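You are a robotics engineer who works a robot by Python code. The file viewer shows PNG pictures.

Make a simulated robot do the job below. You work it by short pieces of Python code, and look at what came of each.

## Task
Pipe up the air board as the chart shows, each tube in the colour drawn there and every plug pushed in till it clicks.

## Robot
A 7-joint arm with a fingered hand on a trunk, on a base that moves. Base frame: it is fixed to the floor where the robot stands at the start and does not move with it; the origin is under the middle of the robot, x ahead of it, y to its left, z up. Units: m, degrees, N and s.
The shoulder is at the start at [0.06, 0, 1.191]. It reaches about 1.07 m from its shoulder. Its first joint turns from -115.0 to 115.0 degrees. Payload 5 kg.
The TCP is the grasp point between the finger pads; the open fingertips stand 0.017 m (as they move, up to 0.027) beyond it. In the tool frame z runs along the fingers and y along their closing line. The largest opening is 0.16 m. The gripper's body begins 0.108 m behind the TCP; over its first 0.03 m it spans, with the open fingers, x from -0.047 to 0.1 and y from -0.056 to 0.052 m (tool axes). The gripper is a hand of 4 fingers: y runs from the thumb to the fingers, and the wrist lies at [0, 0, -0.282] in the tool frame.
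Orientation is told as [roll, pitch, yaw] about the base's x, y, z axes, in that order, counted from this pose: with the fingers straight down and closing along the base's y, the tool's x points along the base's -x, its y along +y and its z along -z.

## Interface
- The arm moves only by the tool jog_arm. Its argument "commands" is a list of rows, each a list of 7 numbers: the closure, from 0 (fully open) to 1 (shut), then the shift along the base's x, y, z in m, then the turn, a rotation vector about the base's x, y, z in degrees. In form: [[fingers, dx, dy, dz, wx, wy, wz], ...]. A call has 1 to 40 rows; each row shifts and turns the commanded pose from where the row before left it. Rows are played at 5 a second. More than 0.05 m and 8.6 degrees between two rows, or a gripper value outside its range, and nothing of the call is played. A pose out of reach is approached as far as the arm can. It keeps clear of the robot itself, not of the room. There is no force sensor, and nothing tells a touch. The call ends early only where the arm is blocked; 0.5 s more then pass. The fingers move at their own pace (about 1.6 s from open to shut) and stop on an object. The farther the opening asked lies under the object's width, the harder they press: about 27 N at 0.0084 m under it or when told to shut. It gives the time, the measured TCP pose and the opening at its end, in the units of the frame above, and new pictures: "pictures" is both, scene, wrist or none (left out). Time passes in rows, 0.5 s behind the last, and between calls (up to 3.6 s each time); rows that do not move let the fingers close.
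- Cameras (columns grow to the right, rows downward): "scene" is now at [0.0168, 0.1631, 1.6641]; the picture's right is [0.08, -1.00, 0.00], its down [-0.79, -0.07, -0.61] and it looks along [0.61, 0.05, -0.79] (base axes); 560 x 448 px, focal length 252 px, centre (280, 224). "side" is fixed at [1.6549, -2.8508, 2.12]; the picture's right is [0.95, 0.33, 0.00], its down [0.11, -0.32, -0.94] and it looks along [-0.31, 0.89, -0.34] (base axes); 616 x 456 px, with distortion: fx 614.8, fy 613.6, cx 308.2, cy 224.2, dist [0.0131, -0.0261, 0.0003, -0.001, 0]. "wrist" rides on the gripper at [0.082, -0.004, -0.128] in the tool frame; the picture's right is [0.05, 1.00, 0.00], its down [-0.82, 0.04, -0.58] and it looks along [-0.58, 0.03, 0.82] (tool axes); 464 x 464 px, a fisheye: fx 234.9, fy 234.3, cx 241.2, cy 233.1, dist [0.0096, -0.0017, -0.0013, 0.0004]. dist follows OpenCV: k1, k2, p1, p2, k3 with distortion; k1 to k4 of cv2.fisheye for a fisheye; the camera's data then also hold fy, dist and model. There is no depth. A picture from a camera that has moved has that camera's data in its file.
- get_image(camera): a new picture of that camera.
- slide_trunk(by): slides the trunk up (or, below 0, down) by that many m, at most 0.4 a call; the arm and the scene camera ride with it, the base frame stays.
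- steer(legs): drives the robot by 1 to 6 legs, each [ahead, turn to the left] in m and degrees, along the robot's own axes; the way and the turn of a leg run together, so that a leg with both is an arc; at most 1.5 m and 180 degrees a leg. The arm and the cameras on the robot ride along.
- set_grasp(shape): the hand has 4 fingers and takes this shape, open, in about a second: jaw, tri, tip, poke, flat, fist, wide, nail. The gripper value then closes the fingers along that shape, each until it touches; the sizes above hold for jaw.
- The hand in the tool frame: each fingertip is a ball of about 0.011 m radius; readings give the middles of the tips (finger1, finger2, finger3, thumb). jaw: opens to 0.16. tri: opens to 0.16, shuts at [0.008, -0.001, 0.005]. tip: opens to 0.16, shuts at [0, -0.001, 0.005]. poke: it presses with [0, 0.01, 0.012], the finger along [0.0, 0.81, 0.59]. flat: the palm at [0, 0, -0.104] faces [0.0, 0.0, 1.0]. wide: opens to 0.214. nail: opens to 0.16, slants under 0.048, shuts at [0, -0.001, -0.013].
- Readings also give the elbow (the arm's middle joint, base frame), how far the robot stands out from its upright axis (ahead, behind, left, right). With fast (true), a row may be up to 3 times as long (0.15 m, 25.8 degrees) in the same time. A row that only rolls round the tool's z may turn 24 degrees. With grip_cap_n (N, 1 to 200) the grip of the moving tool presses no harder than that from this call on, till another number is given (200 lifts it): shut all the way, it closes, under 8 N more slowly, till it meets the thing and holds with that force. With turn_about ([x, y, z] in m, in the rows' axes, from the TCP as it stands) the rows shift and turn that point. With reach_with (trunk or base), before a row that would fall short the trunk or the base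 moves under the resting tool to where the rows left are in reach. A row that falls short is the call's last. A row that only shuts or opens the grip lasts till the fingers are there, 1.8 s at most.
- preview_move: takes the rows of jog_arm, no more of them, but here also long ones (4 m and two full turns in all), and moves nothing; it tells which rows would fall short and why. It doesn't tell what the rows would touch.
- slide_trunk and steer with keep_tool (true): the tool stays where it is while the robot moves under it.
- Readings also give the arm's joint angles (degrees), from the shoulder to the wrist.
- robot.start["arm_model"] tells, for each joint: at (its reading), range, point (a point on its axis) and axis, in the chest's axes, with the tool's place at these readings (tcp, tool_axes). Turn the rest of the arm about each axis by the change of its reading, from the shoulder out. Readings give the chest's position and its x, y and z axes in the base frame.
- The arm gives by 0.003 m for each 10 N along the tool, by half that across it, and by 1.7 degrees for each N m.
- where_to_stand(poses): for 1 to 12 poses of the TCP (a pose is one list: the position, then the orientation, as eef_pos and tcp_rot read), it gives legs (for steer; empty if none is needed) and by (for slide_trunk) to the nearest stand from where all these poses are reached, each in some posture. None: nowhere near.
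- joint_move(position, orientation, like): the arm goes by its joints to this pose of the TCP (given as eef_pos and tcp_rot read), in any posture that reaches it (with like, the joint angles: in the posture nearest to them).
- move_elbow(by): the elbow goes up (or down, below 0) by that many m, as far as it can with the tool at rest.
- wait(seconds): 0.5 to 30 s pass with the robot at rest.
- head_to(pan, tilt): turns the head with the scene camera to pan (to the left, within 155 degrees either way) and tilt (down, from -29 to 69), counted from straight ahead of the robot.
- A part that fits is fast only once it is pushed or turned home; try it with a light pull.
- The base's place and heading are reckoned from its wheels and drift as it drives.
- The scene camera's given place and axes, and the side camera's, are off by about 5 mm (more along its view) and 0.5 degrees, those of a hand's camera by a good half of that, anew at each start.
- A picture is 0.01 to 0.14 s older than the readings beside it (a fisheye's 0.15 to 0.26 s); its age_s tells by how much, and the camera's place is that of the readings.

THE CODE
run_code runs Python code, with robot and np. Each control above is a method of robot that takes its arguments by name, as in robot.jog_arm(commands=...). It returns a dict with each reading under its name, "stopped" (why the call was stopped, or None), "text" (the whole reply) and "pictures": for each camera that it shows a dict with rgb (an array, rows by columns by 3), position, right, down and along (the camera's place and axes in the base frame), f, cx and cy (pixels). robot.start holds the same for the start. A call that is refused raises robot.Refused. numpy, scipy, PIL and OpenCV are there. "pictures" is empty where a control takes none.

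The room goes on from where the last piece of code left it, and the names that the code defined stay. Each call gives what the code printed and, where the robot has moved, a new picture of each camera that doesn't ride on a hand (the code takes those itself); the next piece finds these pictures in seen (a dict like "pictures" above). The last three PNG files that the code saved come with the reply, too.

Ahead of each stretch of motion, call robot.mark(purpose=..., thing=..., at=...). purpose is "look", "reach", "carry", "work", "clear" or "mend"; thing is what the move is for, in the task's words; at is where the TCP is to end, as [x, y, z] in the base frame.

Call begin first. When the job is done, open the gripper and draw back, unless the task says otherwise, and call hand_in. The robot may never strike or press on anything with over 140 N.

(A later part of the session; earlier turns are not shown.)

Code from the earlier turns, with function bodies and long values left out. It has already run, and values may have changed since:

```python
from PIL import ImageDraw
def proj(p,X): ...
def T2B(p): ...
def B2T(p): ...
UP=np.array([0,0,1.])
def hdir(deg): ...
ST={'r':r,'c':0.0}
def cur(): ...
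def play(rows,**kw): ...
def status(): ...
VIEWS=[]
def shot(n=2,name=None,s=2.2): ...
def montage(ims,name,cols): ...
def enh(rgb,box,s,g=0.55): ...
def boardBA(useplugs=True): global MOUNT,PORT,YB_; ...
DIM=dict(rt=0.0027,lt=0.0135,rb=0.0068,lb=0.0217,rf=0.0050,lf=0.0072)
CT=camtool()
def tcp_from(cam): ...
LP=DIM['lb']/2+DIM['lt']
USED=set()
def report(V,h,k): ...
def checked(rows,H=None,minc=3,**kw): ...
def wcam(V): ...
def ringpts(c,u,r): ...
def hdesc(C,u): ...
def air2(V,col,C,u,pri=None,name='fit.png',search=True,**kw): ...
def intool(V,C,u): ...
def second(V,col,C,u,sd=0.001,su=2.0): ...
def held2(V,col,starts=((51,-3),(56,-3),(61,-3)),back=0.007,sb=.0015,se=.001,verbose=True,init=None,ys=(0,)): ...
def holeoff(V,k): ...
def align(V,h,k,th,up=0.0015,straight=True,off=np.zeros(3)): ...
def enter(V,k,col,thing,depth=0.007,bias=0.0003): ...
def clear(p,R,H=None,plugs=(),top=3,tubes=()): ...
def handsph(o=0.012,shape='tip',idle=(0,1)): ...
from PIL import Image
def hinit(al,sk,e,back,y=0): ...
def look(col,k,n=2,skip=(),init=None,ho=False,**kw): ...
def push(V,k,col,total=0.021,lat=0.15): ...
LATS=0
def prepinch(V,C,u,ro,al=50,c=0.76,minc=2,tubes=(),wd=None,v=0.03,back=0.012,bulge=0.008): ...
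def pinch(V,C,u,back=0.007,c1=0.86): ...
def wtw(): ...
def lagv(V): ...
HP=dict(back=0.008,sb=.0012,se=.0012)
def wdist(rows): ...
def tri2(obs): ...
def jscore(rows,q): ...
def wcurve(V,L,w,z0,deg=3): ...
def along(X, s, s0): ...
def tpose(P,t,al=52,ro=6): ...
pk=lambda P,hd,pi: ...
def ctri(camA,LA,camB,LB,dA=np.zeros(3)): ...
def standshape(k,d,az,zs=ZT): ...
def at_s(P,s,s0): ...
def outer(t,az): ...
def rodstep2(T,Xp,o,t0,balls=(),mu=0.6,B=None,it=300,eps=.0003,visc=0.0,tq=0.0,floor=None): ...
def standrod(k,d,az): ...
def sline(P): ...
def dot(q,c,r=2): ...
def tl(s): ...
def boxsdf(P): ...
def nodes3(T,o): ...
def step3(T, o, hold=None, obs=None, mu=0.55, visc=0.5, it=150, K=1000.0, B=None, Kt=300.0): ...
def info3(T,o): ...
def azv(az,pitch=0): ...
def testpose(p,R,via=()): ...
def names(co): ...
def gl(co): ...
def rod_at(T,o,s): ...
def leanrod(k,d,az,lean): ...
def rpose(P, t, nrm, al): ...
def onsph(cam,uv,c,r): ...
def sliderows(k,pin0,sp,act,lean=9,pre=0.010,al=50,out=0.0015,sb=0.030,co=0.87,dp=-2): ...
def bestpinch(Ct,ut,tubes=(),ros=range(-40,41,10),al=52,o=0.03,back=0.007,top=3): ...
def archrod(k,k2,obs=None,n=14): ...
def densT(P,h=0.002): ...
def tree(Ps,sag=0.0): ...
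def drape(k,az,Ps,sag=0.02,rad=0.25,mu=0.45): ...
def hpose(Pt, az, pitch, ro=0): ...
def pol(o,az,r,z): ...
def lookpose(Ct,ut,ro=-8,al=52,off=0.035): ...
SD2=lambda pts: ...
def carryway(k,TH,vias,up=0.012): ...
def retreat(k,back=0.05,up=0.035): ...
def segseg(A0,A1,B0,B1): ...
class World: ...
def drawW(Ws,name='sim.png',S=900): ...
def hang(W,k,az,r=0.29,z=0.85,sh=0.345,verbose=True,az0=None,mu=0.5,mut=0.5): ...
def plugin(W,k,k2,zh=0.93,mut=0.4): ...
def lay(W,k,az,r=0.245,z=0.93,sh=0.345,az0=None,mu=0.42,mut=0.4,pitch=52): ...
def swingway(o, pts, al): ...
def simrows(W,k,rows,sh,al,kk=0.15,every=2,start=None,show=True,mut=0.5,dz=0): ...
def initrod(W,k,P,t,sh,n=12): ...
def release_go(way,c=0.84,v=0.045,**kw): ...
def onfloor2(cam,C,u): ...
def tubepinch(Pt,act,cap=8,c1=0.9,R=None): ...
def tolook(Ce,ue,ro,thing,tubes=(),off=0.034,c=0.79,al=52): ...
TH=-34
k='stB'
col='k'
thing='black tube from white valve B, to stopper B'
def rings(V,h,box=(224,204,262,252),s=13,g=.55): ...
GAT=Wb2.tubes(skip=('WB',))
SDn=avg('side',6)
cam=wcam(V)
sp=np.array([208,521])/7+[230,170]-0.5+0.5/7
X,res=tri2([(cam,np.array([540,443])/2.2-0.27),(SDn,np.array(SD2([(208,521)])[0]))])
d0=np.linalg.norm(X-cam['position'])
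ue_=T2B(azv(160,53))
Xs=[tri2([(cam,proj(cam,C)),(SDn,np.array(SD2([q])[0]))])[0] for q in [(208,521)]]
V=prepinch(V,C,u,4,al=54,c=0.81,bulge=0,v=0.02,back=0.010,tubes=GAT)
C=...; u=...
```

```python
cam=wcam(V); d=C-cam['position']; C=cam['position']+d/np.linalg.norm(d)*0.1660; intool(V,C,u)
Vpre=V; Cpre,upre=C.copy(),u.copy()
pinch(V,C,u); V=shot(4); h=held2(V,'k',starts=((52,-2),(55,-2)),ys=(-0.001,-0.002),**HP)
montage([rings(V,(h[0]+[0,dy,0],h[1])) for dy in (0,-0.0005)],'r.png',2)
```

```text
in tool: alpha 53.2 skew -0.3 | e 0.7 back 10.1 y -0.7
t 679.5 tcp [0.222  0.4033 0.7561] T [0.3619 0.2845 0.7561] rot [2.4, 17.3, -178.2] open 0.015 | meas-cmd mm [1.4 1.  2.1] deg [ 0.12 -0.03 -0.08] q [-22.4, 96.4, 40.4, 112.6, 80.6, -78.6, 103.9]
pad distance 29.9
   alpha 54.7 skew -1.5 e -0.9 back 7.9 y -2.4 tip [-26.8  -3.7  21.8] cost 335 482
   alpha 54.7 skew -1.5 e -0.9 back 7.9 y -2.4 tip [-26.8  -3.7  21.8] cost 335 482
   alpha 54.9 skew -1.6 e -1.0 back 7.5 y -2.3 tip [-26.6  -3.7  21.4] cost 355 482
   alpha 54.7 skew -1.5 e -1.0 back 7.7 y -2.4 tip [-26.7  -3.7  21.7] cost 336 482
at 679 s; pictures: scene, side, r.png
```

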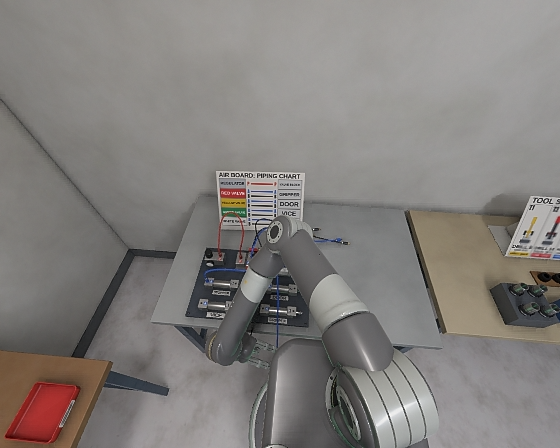

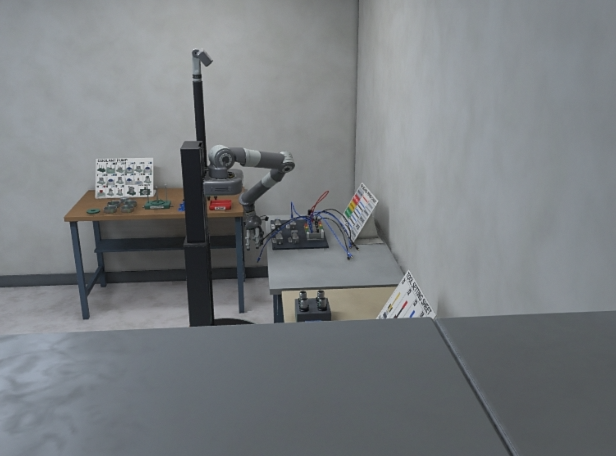

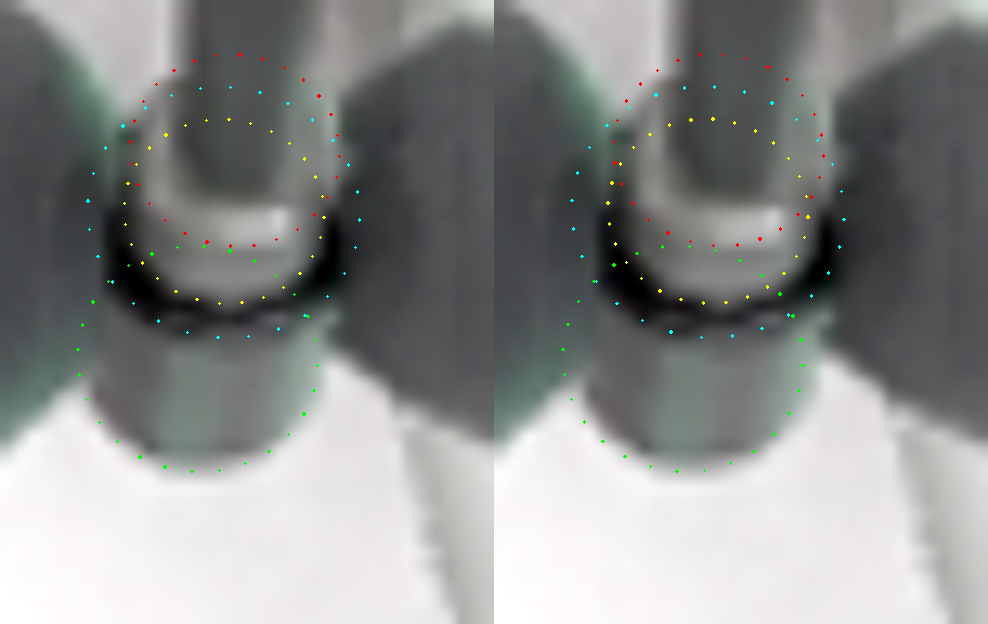

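```python
idx={'WB valve':171,'GB valve':146,'YB':120,'stB1 pinch':243,'stB1 hover':244,'now':len(VIEWS)-1}
for nme,i in idx.items():
    v=VIEWS[i]; ini=v.get('h') or (v['fit']['C'],v['fit']['u']); f0=v.get('fit')
    hq=held2(v,'k',init=ini,back=0.008,sb=0.02,se=0.02,verbose=False); print(nme,i,hdesc(*hq),'cost %.0f'%v['fit']['cost'],'dist %.4f'%np.linalg.norm(hq[0]-CT['position']),'open %.4f'%v['open'],'pads %.1f'%(np.linalg.norm(v['tips'][1]-v['tips'][3])*1e3),np.round((v['tips'][1]+v['tips'][3])/2*1e3,1)); v['fit']=f0
```

```text
WB valve 171 alpha 53.3 skew -5.2 e 2.5 back 13.2 y -1.7 tip [-28.4  -5.6  28.2] cost 487 dist 0.1685 open 0.0113 pads 30.2 [-0.2 -3.3  3.8]
GB valve 146 alpha 53.4 skew -1.8 e 0.6 back 7.1 y -2.6 tip [-24.8  -4.1  23.1] cost 488 dist 0.1622 open 0.0160 pads 30.1 [ 0.  -3.9  2.8]
YB 120 alpha 52.0 skew -3.7 e 1.6 back 9.3 y -0.0 tip [-25.5  -2.7  25.9] cost 463 dist 0.1648 open 0.0108 pads 30.6 [ 0.  -2.1  3.7]
stB1 pinch 243 alpha 50.0 skew -1.8 e -1.0 back 5.3 y -2.1 tip [-23.3  -3.6  22.3] cost 326 dist 0.1602 open 0.0150 pads 30.2 [-0.  -2.5  3.8]
stB1 hover 244 alpha 49.3 skew -1.2 e 0.1 back 10.2 y -1.3 tip [-26.1  -2.5  26.6] cost 351 dist 0.1653 open 0.0146 pads 31.1 [ 0.  -2.1  4. ]
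now 253 alpha 54.7 skew -1.5 e -1.5 back 6.5 y -2.4 tip [-26.   -3.7  20.6] cost 339 dist 0.1609 open 0.0150 pads 29.9 [-0.2 -3.2  3.6]
at 679 s; pictures: none, as the robot has not moved
```

```python
h=(VIEWS[-1]['fit']['C'],VIEWS[-1]['fit']['u']); hfree=h; hh=hinit(54,-1.5,-0.8,8,-1.7); print(hdesc(*hh))
rows,pe=carryway('stB',TH,[(0.352,0.287,0.81,-22,30,-20),(0.385,0.315,0.89,-28,22,-20),(0.47,0.345,0.925,-32,10,-25),(0.55,0.365,0.918,-34,3,-30)])
print(jscore(rows,ST['r']['joint angles']),wdist(rows))
if checked(rows,H=handsph(0.008),plugs=USED):
    robot.mark(purpose='carry',thing=thing,at=[float(x) for x in pe]); play(rows); status()
    V,h=look(col,k,init=hh,n=4); montage([rings(V,(h[0]+[0,dy,0],h[1])) for dy in (0,-0.0005)],'r.png',2)
```

```text
alpha 54.0 skew -1.5 e -0.8 back 8.0 y -1.7 tip [-26.6  -3.   22.4]
q6 81 err 0.000 q1max -24 q5max 117 elz 1.31-1.43 (0.456, 2, 0.632)
rows 14 clear ((23.7, 'table', 'thk1'), 0) every row is in reach
t 682.6 tcp [0.3803 0.5604 0.8958] T [0.569  0.3673 0.8958] rot [2.7, 54.1, 171.9] open 0.0149 | meas-cmd mm [ 1.7 -0.2  1.7] deg [-0.1  -0.11 -0.37] q [-40.9, 86.7, 36.2, 83.3, 114.0, -106.4, 104.0]
loc {'viB': [-0.0, 0.0], 'doA': [-0.1, 0.1], 'doB': [0.2, -0.1]} dv [-1.45  1.09  0.32  0.02 -0.09 -0.03]
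   alpha 54.8 skew 0.2 e -0.7 back 8.3 y -2.4 tip [-27.1  -2.8  22.2] cost 423 472
tip-hole (a,b,z) mm [ 1.1  0.  12.3] lean (a,b) deg [-1.6 -1.1]
tcp(vis)-cmd mm [1.5 0.1 0.6]
at 683 s; pictures: scene, side, w.png, fit.png, r.png
```

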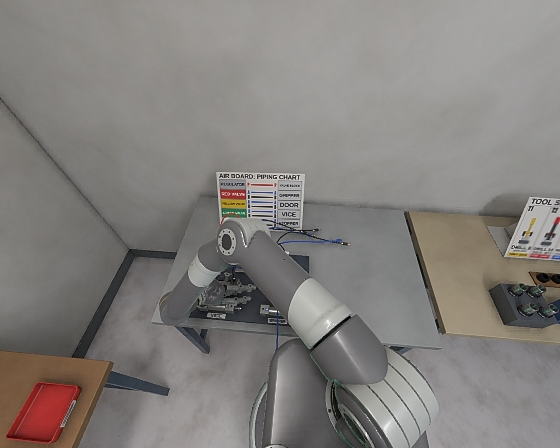

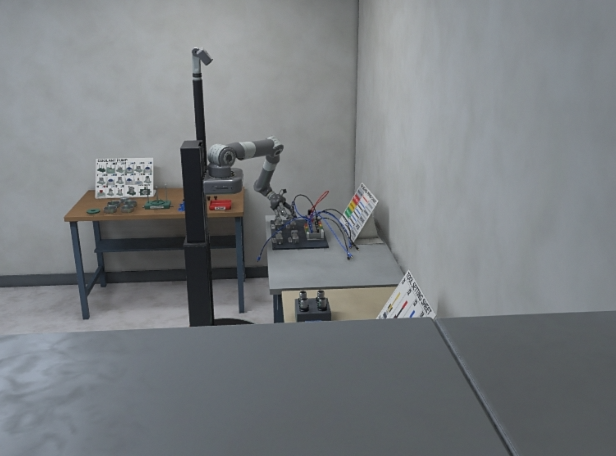

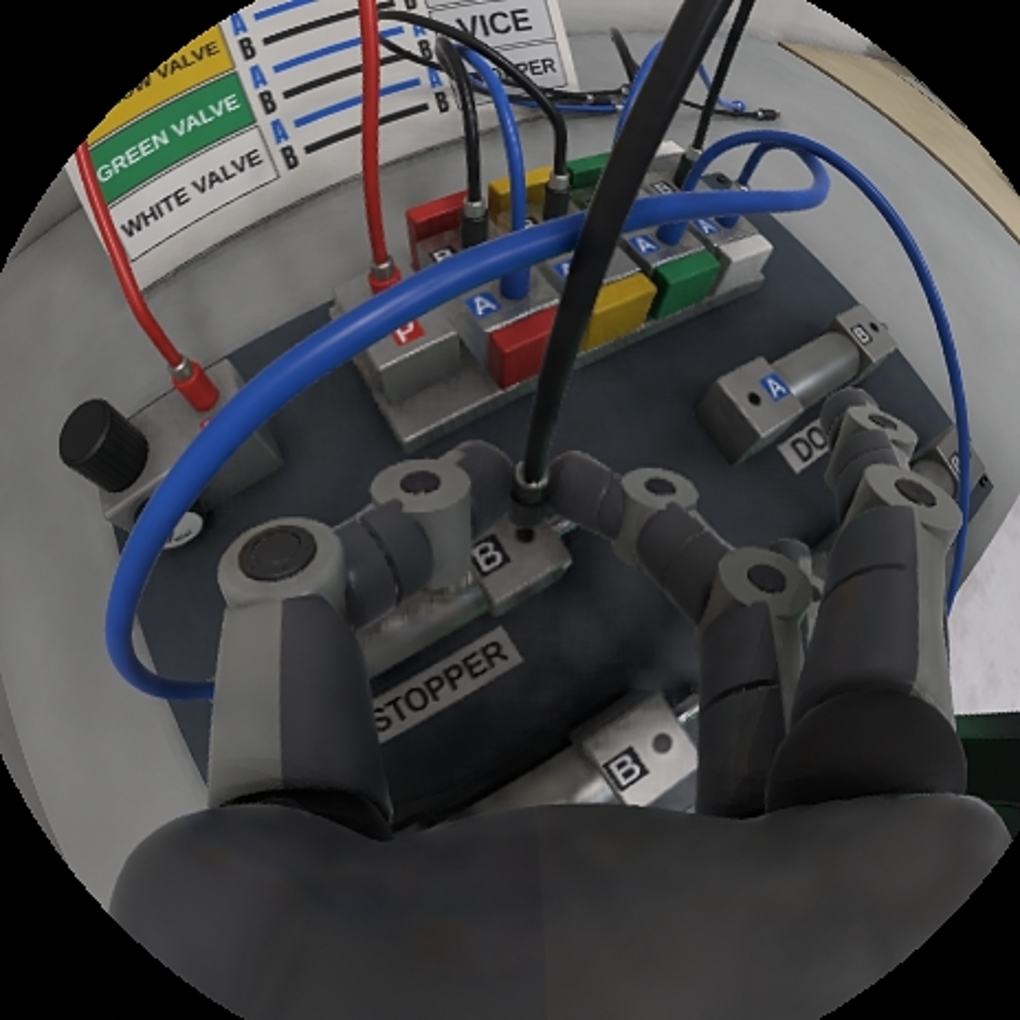

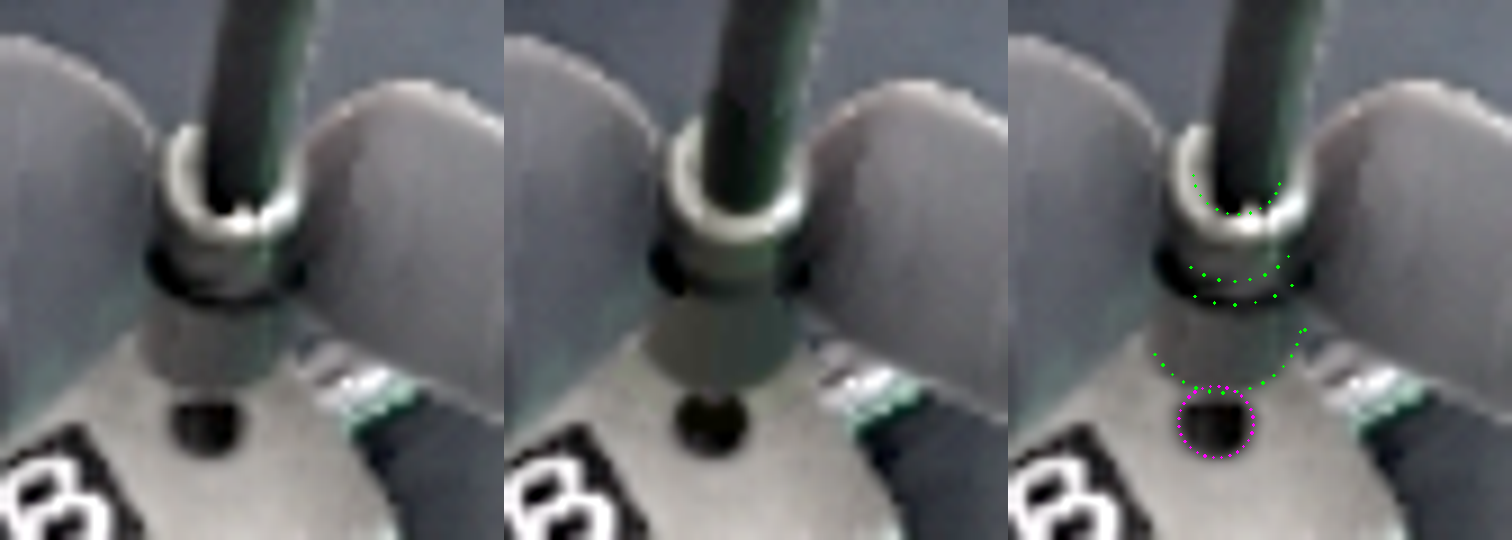

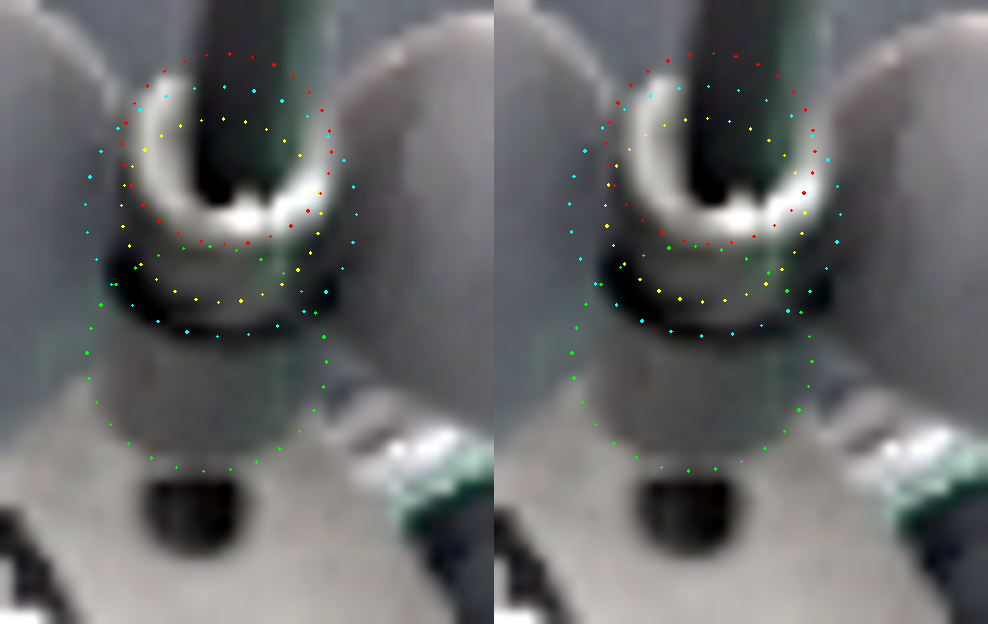

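```python
print('LATS',LATS)
ho=holeoff(V,k); Vh=V
hm=hinit(54.8,-0.6,-0.8,8.2,0); hm=(hm[0]+[0,-0.0027-hm[0][1],0],hm[1]); print(hdesc(*hm)); report(V,hm,k)
align(V,hm,k,TH,up=0.0025,off=ho+hdir(203+TH)*0.0002)
V,h=look(col,k,init=hm,ho=True,n=4)
def rings(V,h,box=(224,204,262,252),s=13,g=.55,k=None):
    box=np.array(box); I=enh(V['rgb'],box,s,g); I=I if isinstance(I,Image.Image) else Image.fromarray(I); d=ImageDraw.Draw(I); C,u=h; lb=DIM['lb']/2
    for c,r,cl in [(C+u*lb,DIM['rb'],(0,255,0)),(C-u*lb,DIM['rb'],(0,255,255)),(C-u*lb,DIM['rf'],(255,255,0)),(C-u*(lb+DIM['lf']),DIM['rf'],(255,0,0)),(C+u*LP,DIM['rt'],(255,140,0))]:
        for q in (proj(CT,ringpts(c,u,r))-box[:2]+.5)*s: d.ellipse([q[0]-1.2,q[1]-1.2,q[0]+1.2,q[1]+1.2],fill=cl)
    if k:
        for q in (proj(V['cam'],ringpts(PORT[k],UP,.0034))-box[:2]+.5)*s: d.ellipse([q[0]-1.2,q[1]-1.2,q[0]+1.2,q[1]+1.2],fill=(255,0,255))
    return I
montage([enh(V['rgb'],np.array((224,204,262,252)),13,.55),rings(V,h,k=k),rings(Vh,hm,k=k)],'r.png',3)
```

```text
LATS 0
hole shift px [0. 0.] mm [0. 0. 0.] gain 0
alpha 54.8 skew -0.6 e -0.8 back 8.2 y -2.1 tip [-27.1  -3.   22.1]
tip-hole (a,b,z) mm [ 1.1  0.2 12.4] lean (a,b) deg [-1.1 -0.4]
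t 683.4 tcp [0.3785 0.5583 0.8852] T [0.5666 0.366  0.8852] rot [1.1, 54.6, 170.6] open 0.0149 | meas-cmd mm [ 1.6 -1.3  1. ] deg [-0.05  0.09 -0.1 ] q [-41.9, 87.9, 35.3, 82.5, 113.2, -105.8, 105.4]
loc {'viB': [-0.0, 0.0], 'doA': [-0.1, 0.2], 'doB': [0.3, -0.3]} dv [-1.1   0.76  0.83 -0.07 -0.17  0.02]
   alpha 55.7 skew -0.4 e -0.5 back 8.1 y -2.1 tip [-27.1  -2.8  21.9] cost 360 486
tip-hole (a,b,z) mm [-1.2  0.9  3.5] lean (a,b) deg [-1.   0.3]
hole shift px [0.08 0.52] mm [-0.4  0.2  0. ] gain 3
tcp(vis)-cmd mm [0.8 0.9 1.5]
at 683 s; pictures: scene, side, w.png, fit.png, r.png
```

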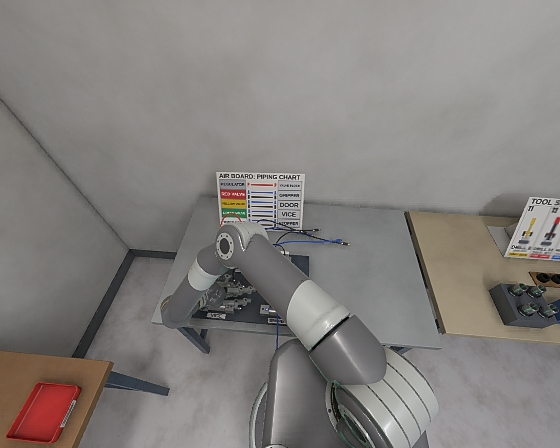

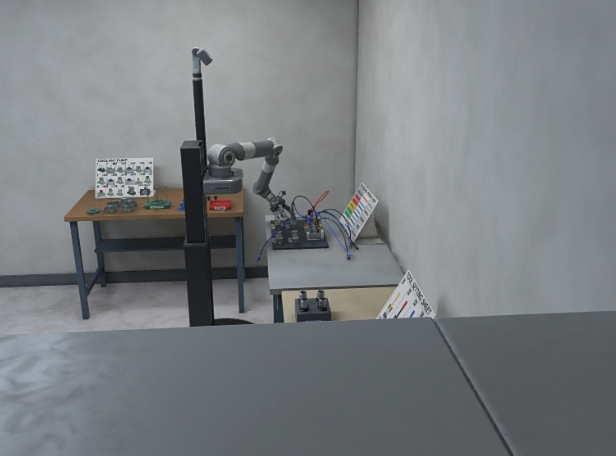

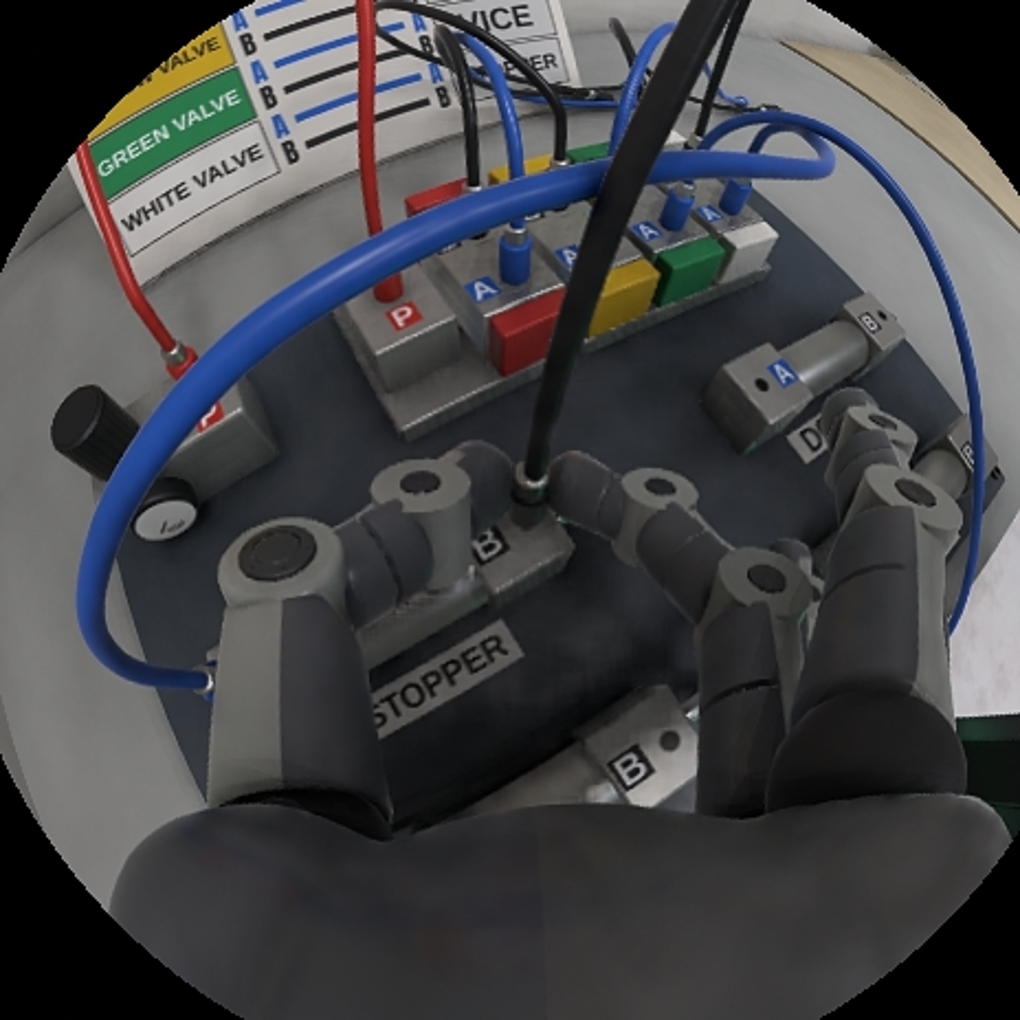

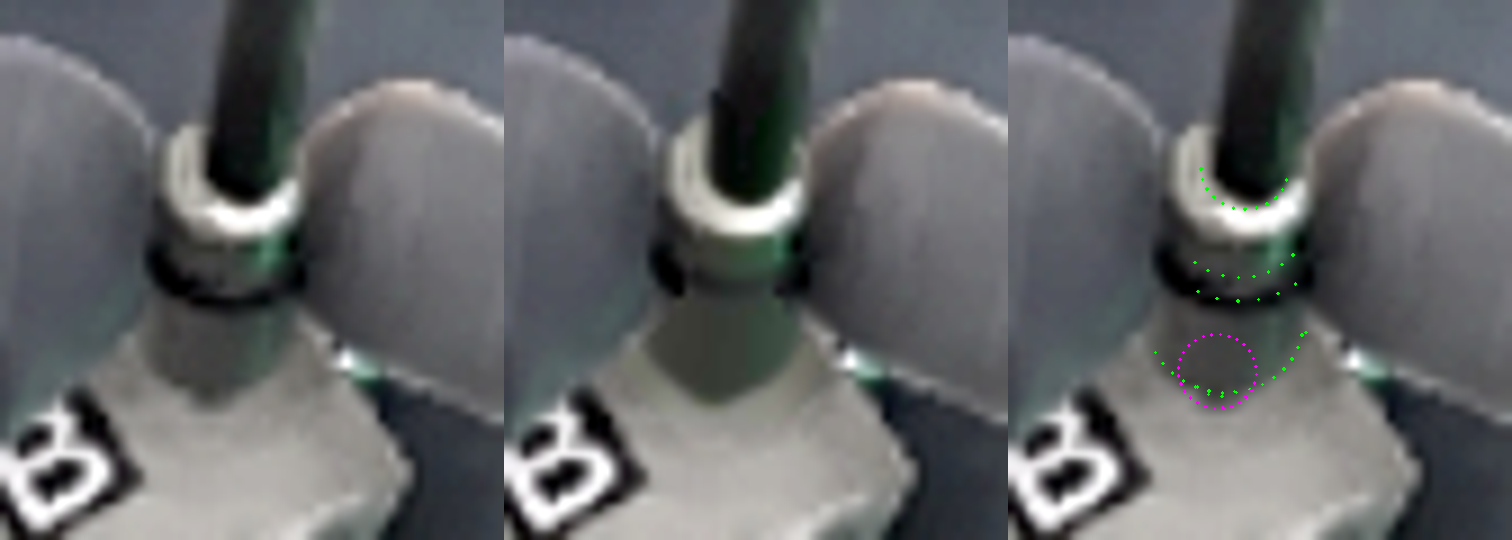

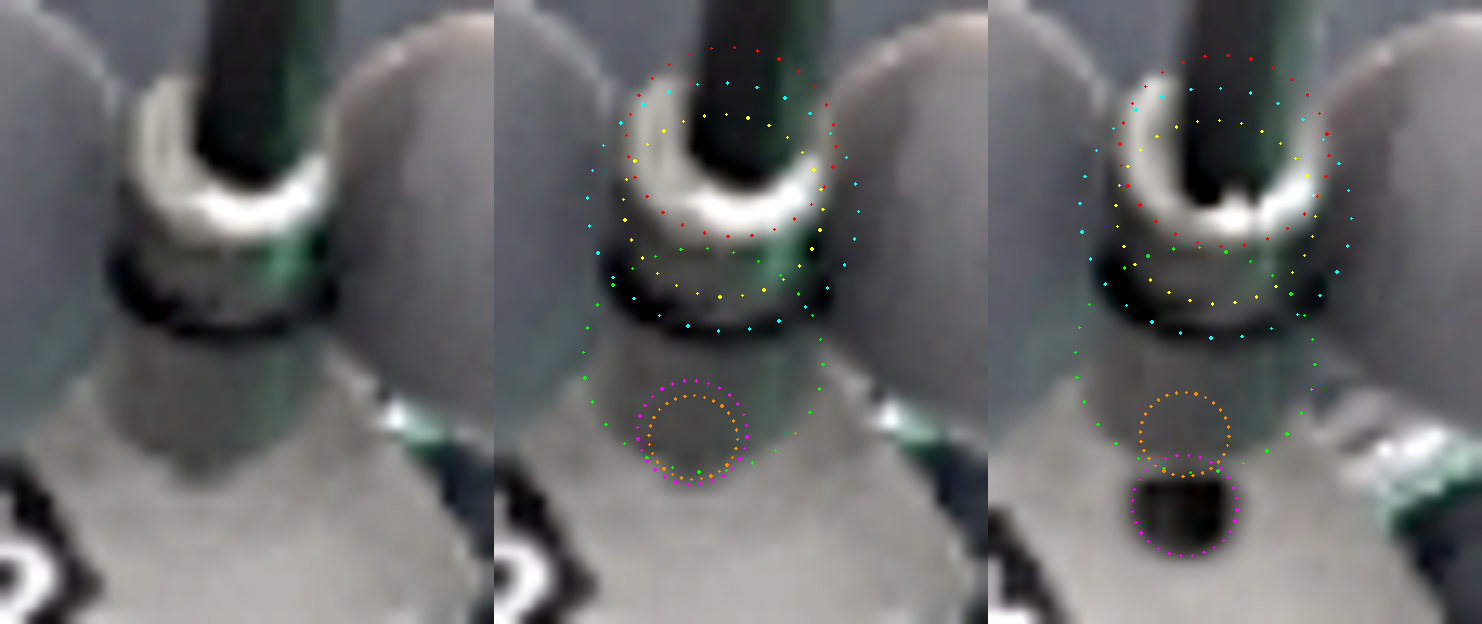

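```python
V['off']=(V['off']+ho*2)/3
def lagz(): return (cur()[0][2]-ST['cmd'][0][2]-ST['l0'])*1e3
def wse(V,k):
    p,R=tcp_from(V['cam']); w=-R[:,2]*[1,1,0]; w/=np.linalg.norm(w); s=np.cross(UP,w); e=(V['tip']-PORT[k])*1e3; u=R@V['h'][1]; t=(p-ST['cmd'][0])*1e3; m=(cur()[0]-ST['cmd'][0])*1e3
    print('tip w %.1f s %.1f z %.1f | lean w %.1f s %.1f | vis-cmd w %.1f s %.1f z %.1f | enc-cmd w %.1f s %.1f z %.1f'%(e@w,e@s,e[2],np.degrees(u@w),np.degrees(u@s),t@w,t@s,t[2],m@w,m@s,m[2]))
wse(V,k); ST['l0']=cur()[0][2]-ST['cmd'][0][2]
V1,h=enter(V,k,col,thing,depth=0.006,bias=0.0004); print('lag vis %.1f enc %.1f'%(lagv(V1)*1e3,lagz()),wtw()); wse(V1,k)
montage([enh(V1['rgb'],np.array((224,204,262,252)),13,.55),rings(V1,h,k=k)],'r.png',2)
```

```text
tip w 1.5 s -0.1 z 3.5 | lean w 1.0 s 0.3 | vis-cmd w -0.2 s -1.2 z 1.5 | enc-cmd w -1.8 s 1.0 z 1.0
t 684.9 tcp [0.3799 0.5602 0.8757] T [0.5686 0.3672 0.8757] rot [1.0, 54.6, 170.5] open 0.0148 | meas-cmd mm [2.1 0.9 1. ] deg [ 0.01  0.08 -0.12] q [-42.0, 89.0, 34.9, 81.4, 112.4, -105.1, 105.0]
loc {'viB': [0.0, 0.1], 'doA': [-0.1, 0.1], 'doB': [0.1, -0.1]} dv [-2.09  0.51  0.91  0.06 -0.11  0.02]
   alpha 55.3 skew 0.5 e -0.3 back 7.9 y -1.9 tip [-26.7  -2.2  22.2] cost 300 500
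tip-hole (a,b,z) mm [ 0.2 -1.3 -5.9] lean (a,b) deg [-1.2 -0.6]
tcp(vis)-cmd mm [1.5 0.  1.5]
lag vis -0.0 enc 0.0 [ 0.01 -0.08 -0.12]
tip w -0.9 s 0.9 z -5.9 | lean w 0.7 s 1.2 | vis-cmd w -1.3 s -0.9 z 1.5 | enc-cmd w -1.9 s -1.2 z 1.0
at 685 s; pictures: scene, side, w.png, fit.png, r.png
```

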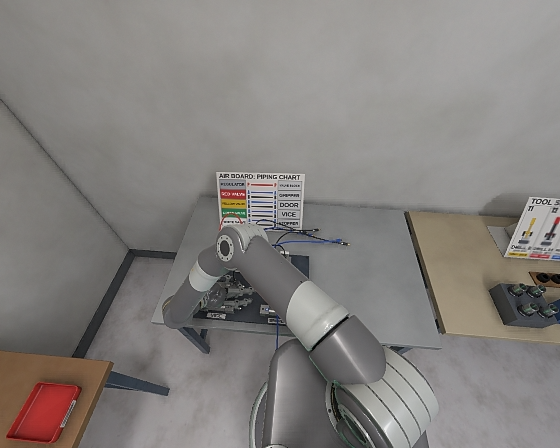

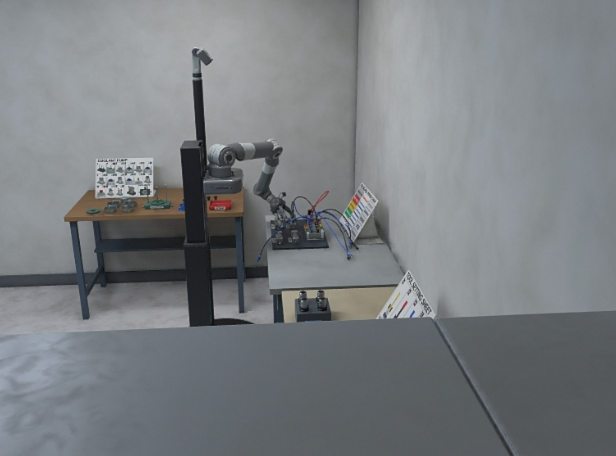

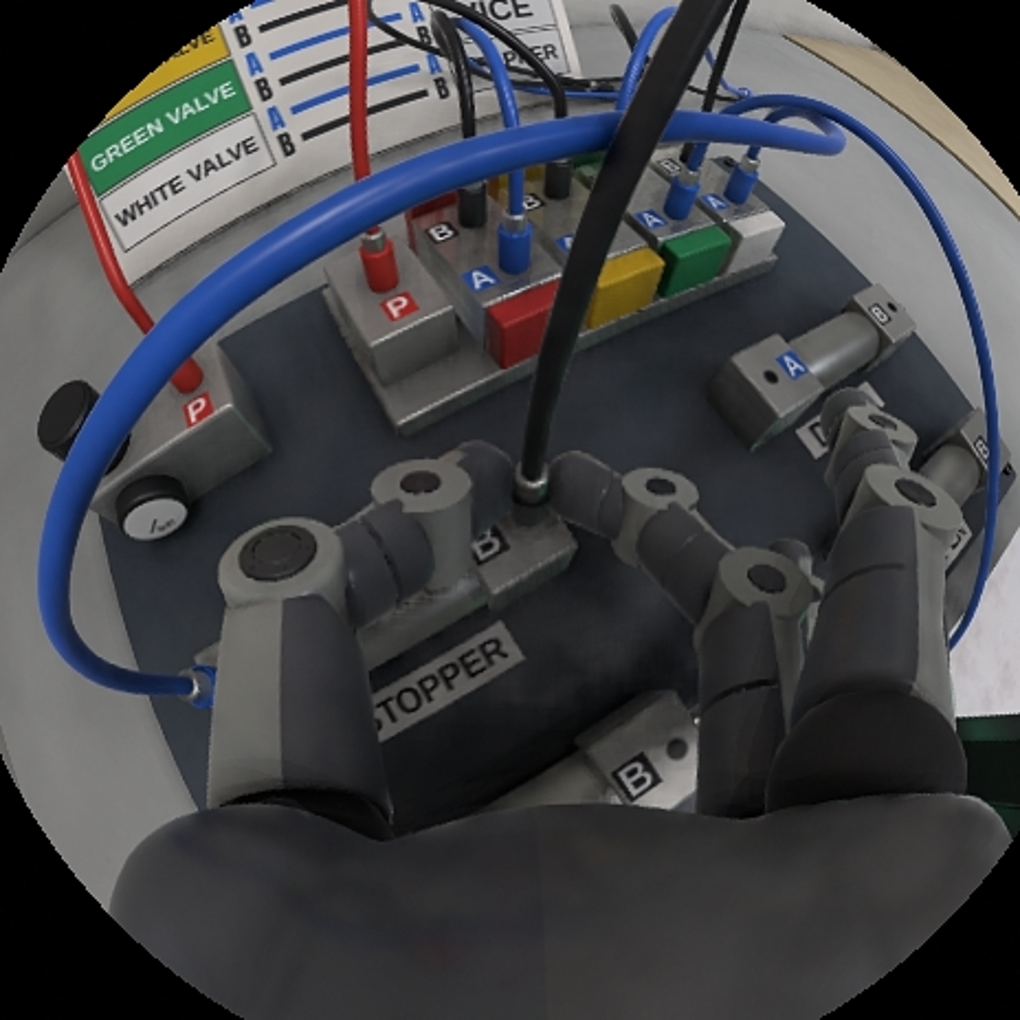

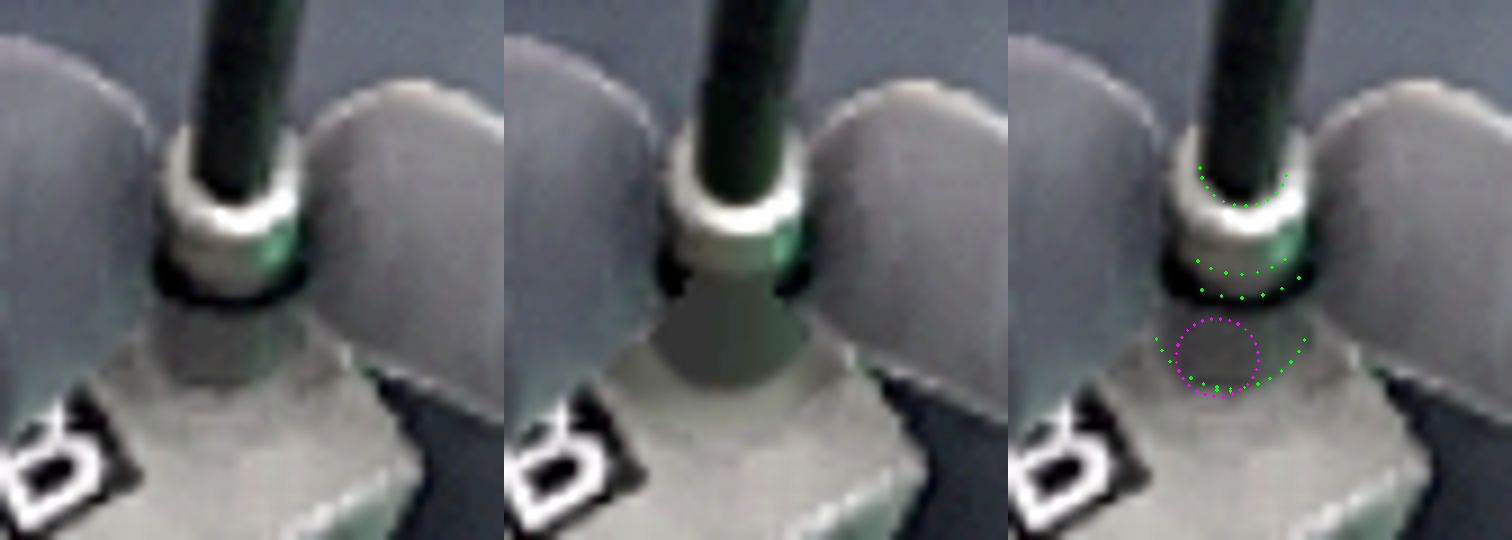

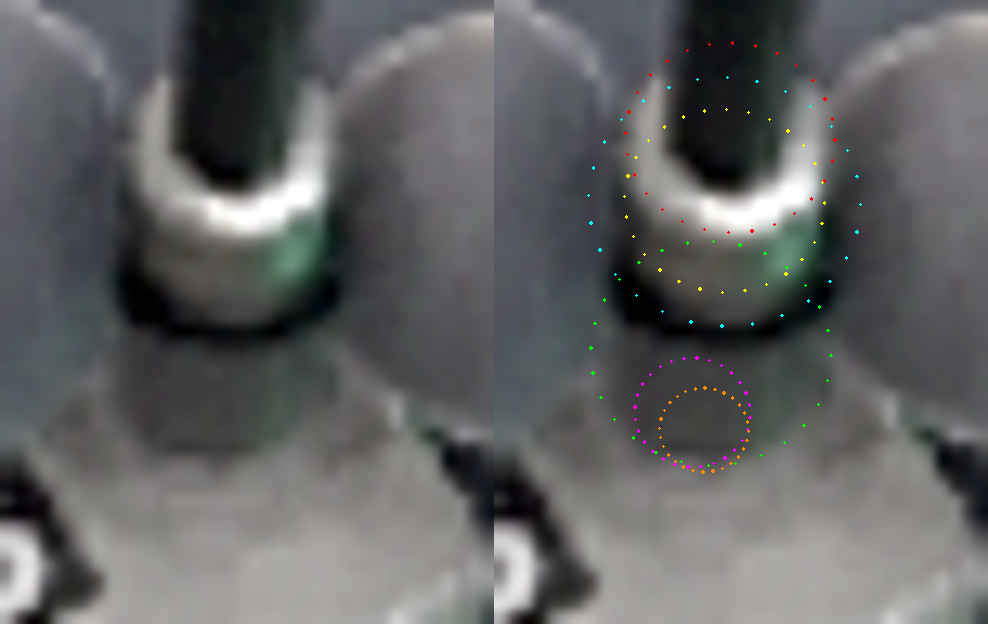

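```python
def push2(V,k,col,total=0.0232,mid=0.015,corr=0.6):
    d0=(PORT[k]-V['tip'])*[1,1,0]*corr; dz=ST['cmd'][0][2]-(ST['zc']-mid); n=max(1,int(round(dz/0.003)))
    play([[1]+list(map(float,-UP*dz/n+d0*(i==0)))+[0,0,0] for i in range(n)]); lg=lagz(); print('mid lag %.1f'%lg,'open %.4f'%ST['r']['opening'],wtw())
    if lg>7.0: print('STUCK?'); V2,h=look(col,k,init=V['h']); wse(V2,k); return V2,h
    Vp,h=push(V,k,col,total=total); print('enc lag %.1f'%lagz(),'twist',wtw(),clear(*tcp_from(Vp['cam']),handsph(0.007),plugs=USED,top=2)); wse(Vp,k); return Vp,h
Vp,h=push2(V1,k,col)
```

```text
mid lag 3.8 open 0.0148 [-0.    0.22 -0.02]
t 686.6 tcp [0.3798 0.5601 0.8652] T [0.5685 0.3672 0.8652] rot [0.8, 55.2, 170.5] open 0.0149 | meas-cmd mm [2.4 0.1 7.7] deg [ 0.02 -0.53  0.05] q [-42.9, 90.7, 34.3, 79.1, 112.0, -104.8, 104.6]
loc {'doA': [-0.0, 0.2], 'doB': [0.0, -0.2]} dv [-1.46  0.37 -0.73  0.08 -0.02  0.04]
   alpha 56.7 skew 0.9 e -0.2 back 8.1 y -2.1 tip [-27.2  -2.   21.6] cost 363 483
tip-hole (a,b,z) mm [  0.1  -0.7 -17.3] lean (a,b) deg [-2.2 -0.2]
tcp(vis)-cmd mm [ 2.  -0.5  7.3]
PUSH depth -17.3 lag 5.8
enc lag 6.7 twist [-0.12  0.51  0.05] [(1.3, 'stBh', 'th0'), (5.2, 'virod', 'f3k1')]
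tip w -0.5 s 0.6 z -17.3 | lean w 1.7 s 1.4 | vis-cmd w -1.9 s -0.7 z 7.3 | enc-cmd w -2.3 s -0.6 z 7.7
at 687 s; pictures: scene, side, w.png, fit.png
```

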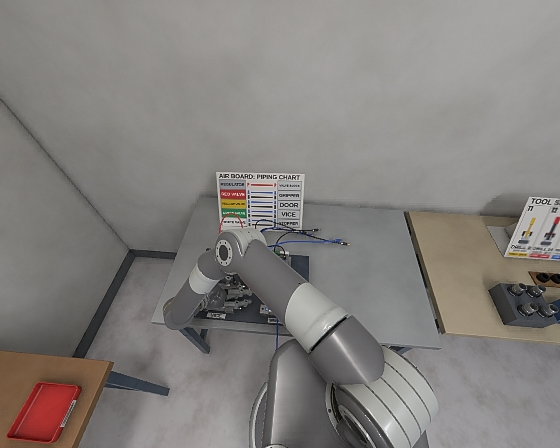

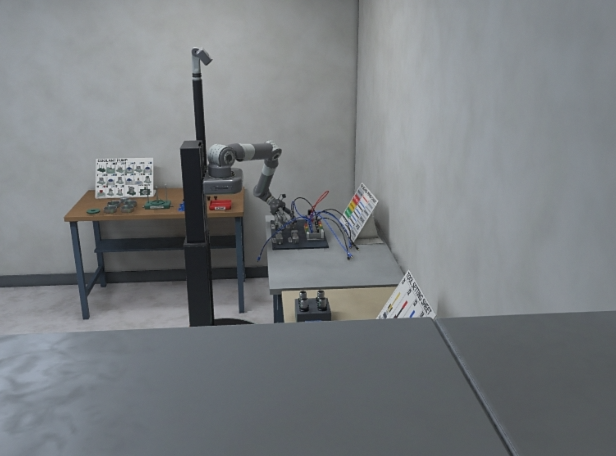

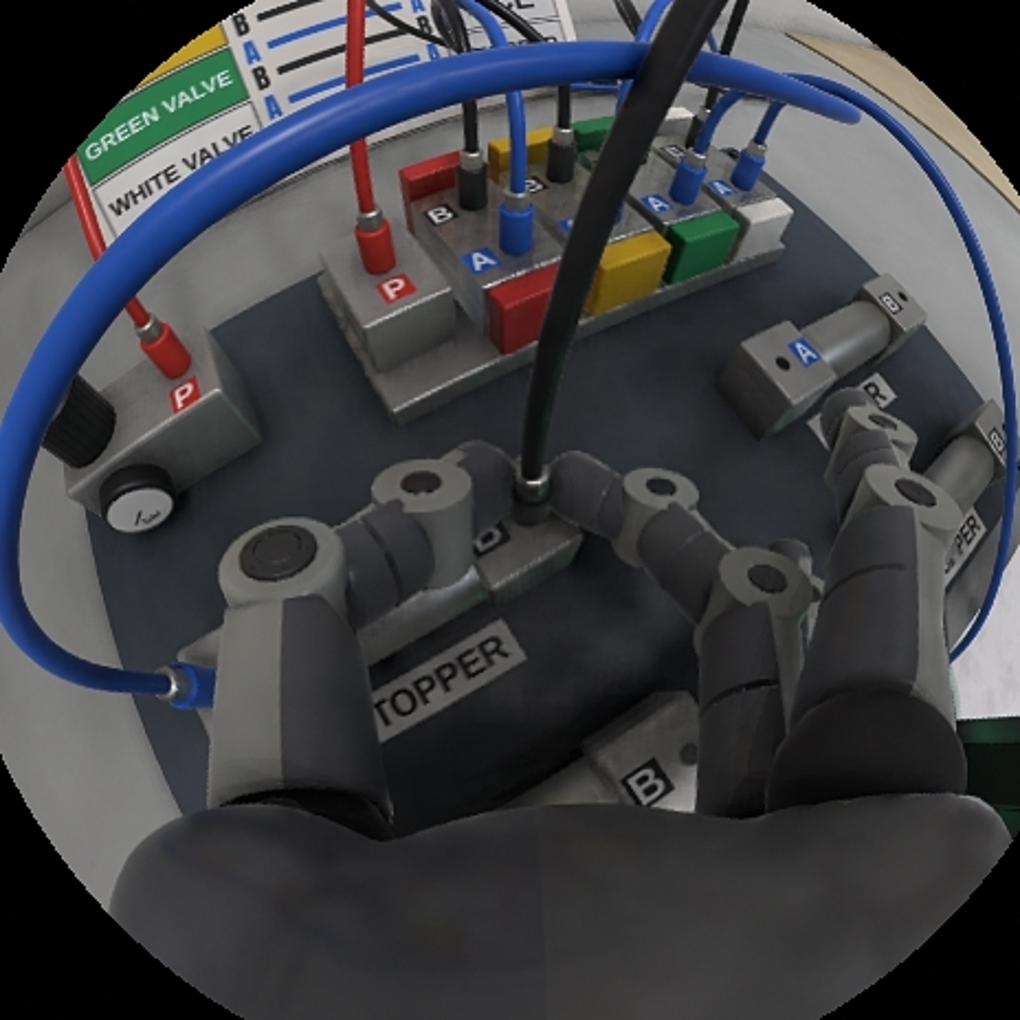

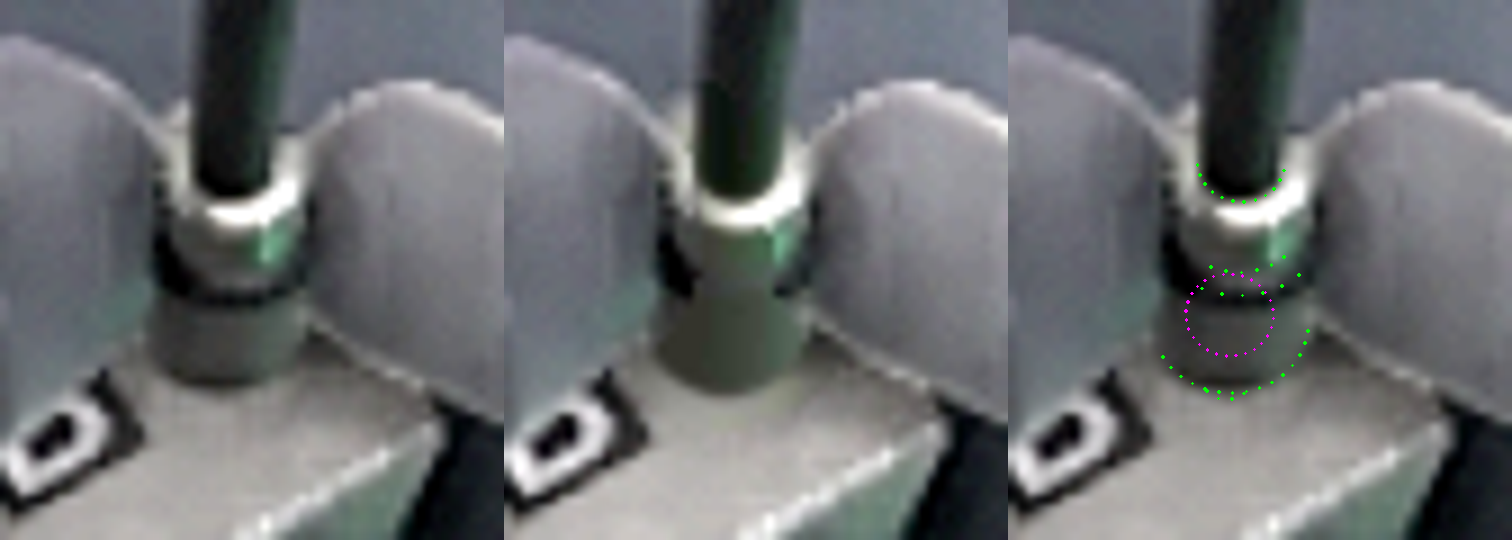

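```python
z0=cur()[0][2]; Vq=Vp
play([[1,0,0,-0.0025,0,0,0]]); status(); Vp,h=look(col,k,init=Vq['h']); print('moved enc %.1f vis %.1f'%((cur()[0][2]-z0)*1e3,(tcp_from(Vp['cam'])[0]-tcp_from(Vq['cam'])[0])[2]*1e3),'lag %.1f'%lagz(),wtw()); wse(Vp,k)
print(clear(*tcp_from(Vp['cam']),handsph(0.007),plugs=USED,top=2))
p_,R_=tcp_from(Vp['cam']); hs=((PORT[k]+UP*DIM['lb']/2-p_)@R_,-UP@R_); print('if seated:',hdesc(*hs))
montage([enh(Vp['rgb'],np.array((224,204,262,252)),13,.55),rings(Vp,hs,k=k)],'r.png',2)
```

```text
t 687.1 tcp [0.3798 0.5606 0.865 ] T [0.5687 0.3676 0.865 ] rot [0.6, 55.2, 170.5] open 0.0149 | meas-cmd mm [ 2.4  0.6 10. ] deg [ 0.14 -0.55  0.21] q [-43.0, 90.8, 34.3, 78.9, 111.9, -104.8, 104.6]
loc {'doA': [-0.1, 0.2], 'doB': [0.2, -0.1]} dv [-1.92  0.09 -0.05  0.05 -0.17 -0.07]
   alpha 57.1 skew 1.2 e -0.3 back 7.9 y -1.5 tip [-27.3  -1.3  21.3] cost 358 500
tip-hole (a,b,z) mm [  0.2  -1.  -17.9] lean (a,b) deg [-2.5 -0.3]
tcp(vis)-cmd mm [ 2.5 -0.2  9.1]
moved enc -0.2 vis -0.7 lag 9.0 [-0.24  0.51  0.21]
tip w -0.7 s 0.7 z -17.9 | lean w 1.9 s 1.6 | vis-cmd w -2.2 s -1.2 z 9.1 | enc-cmd w -2.2 s -1.0 z 10.0
[(0.6, 'stBh', 'th0'), (4.6, 'stbar', 'th0')]
if seated: alpha 55.2 skew -0.4 e -2.0 back 3.5 y -1.4 tip [-24.   -2.   18.2]
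at 687 s; pictures: scene, side, w.png, fit.png, r.png
```

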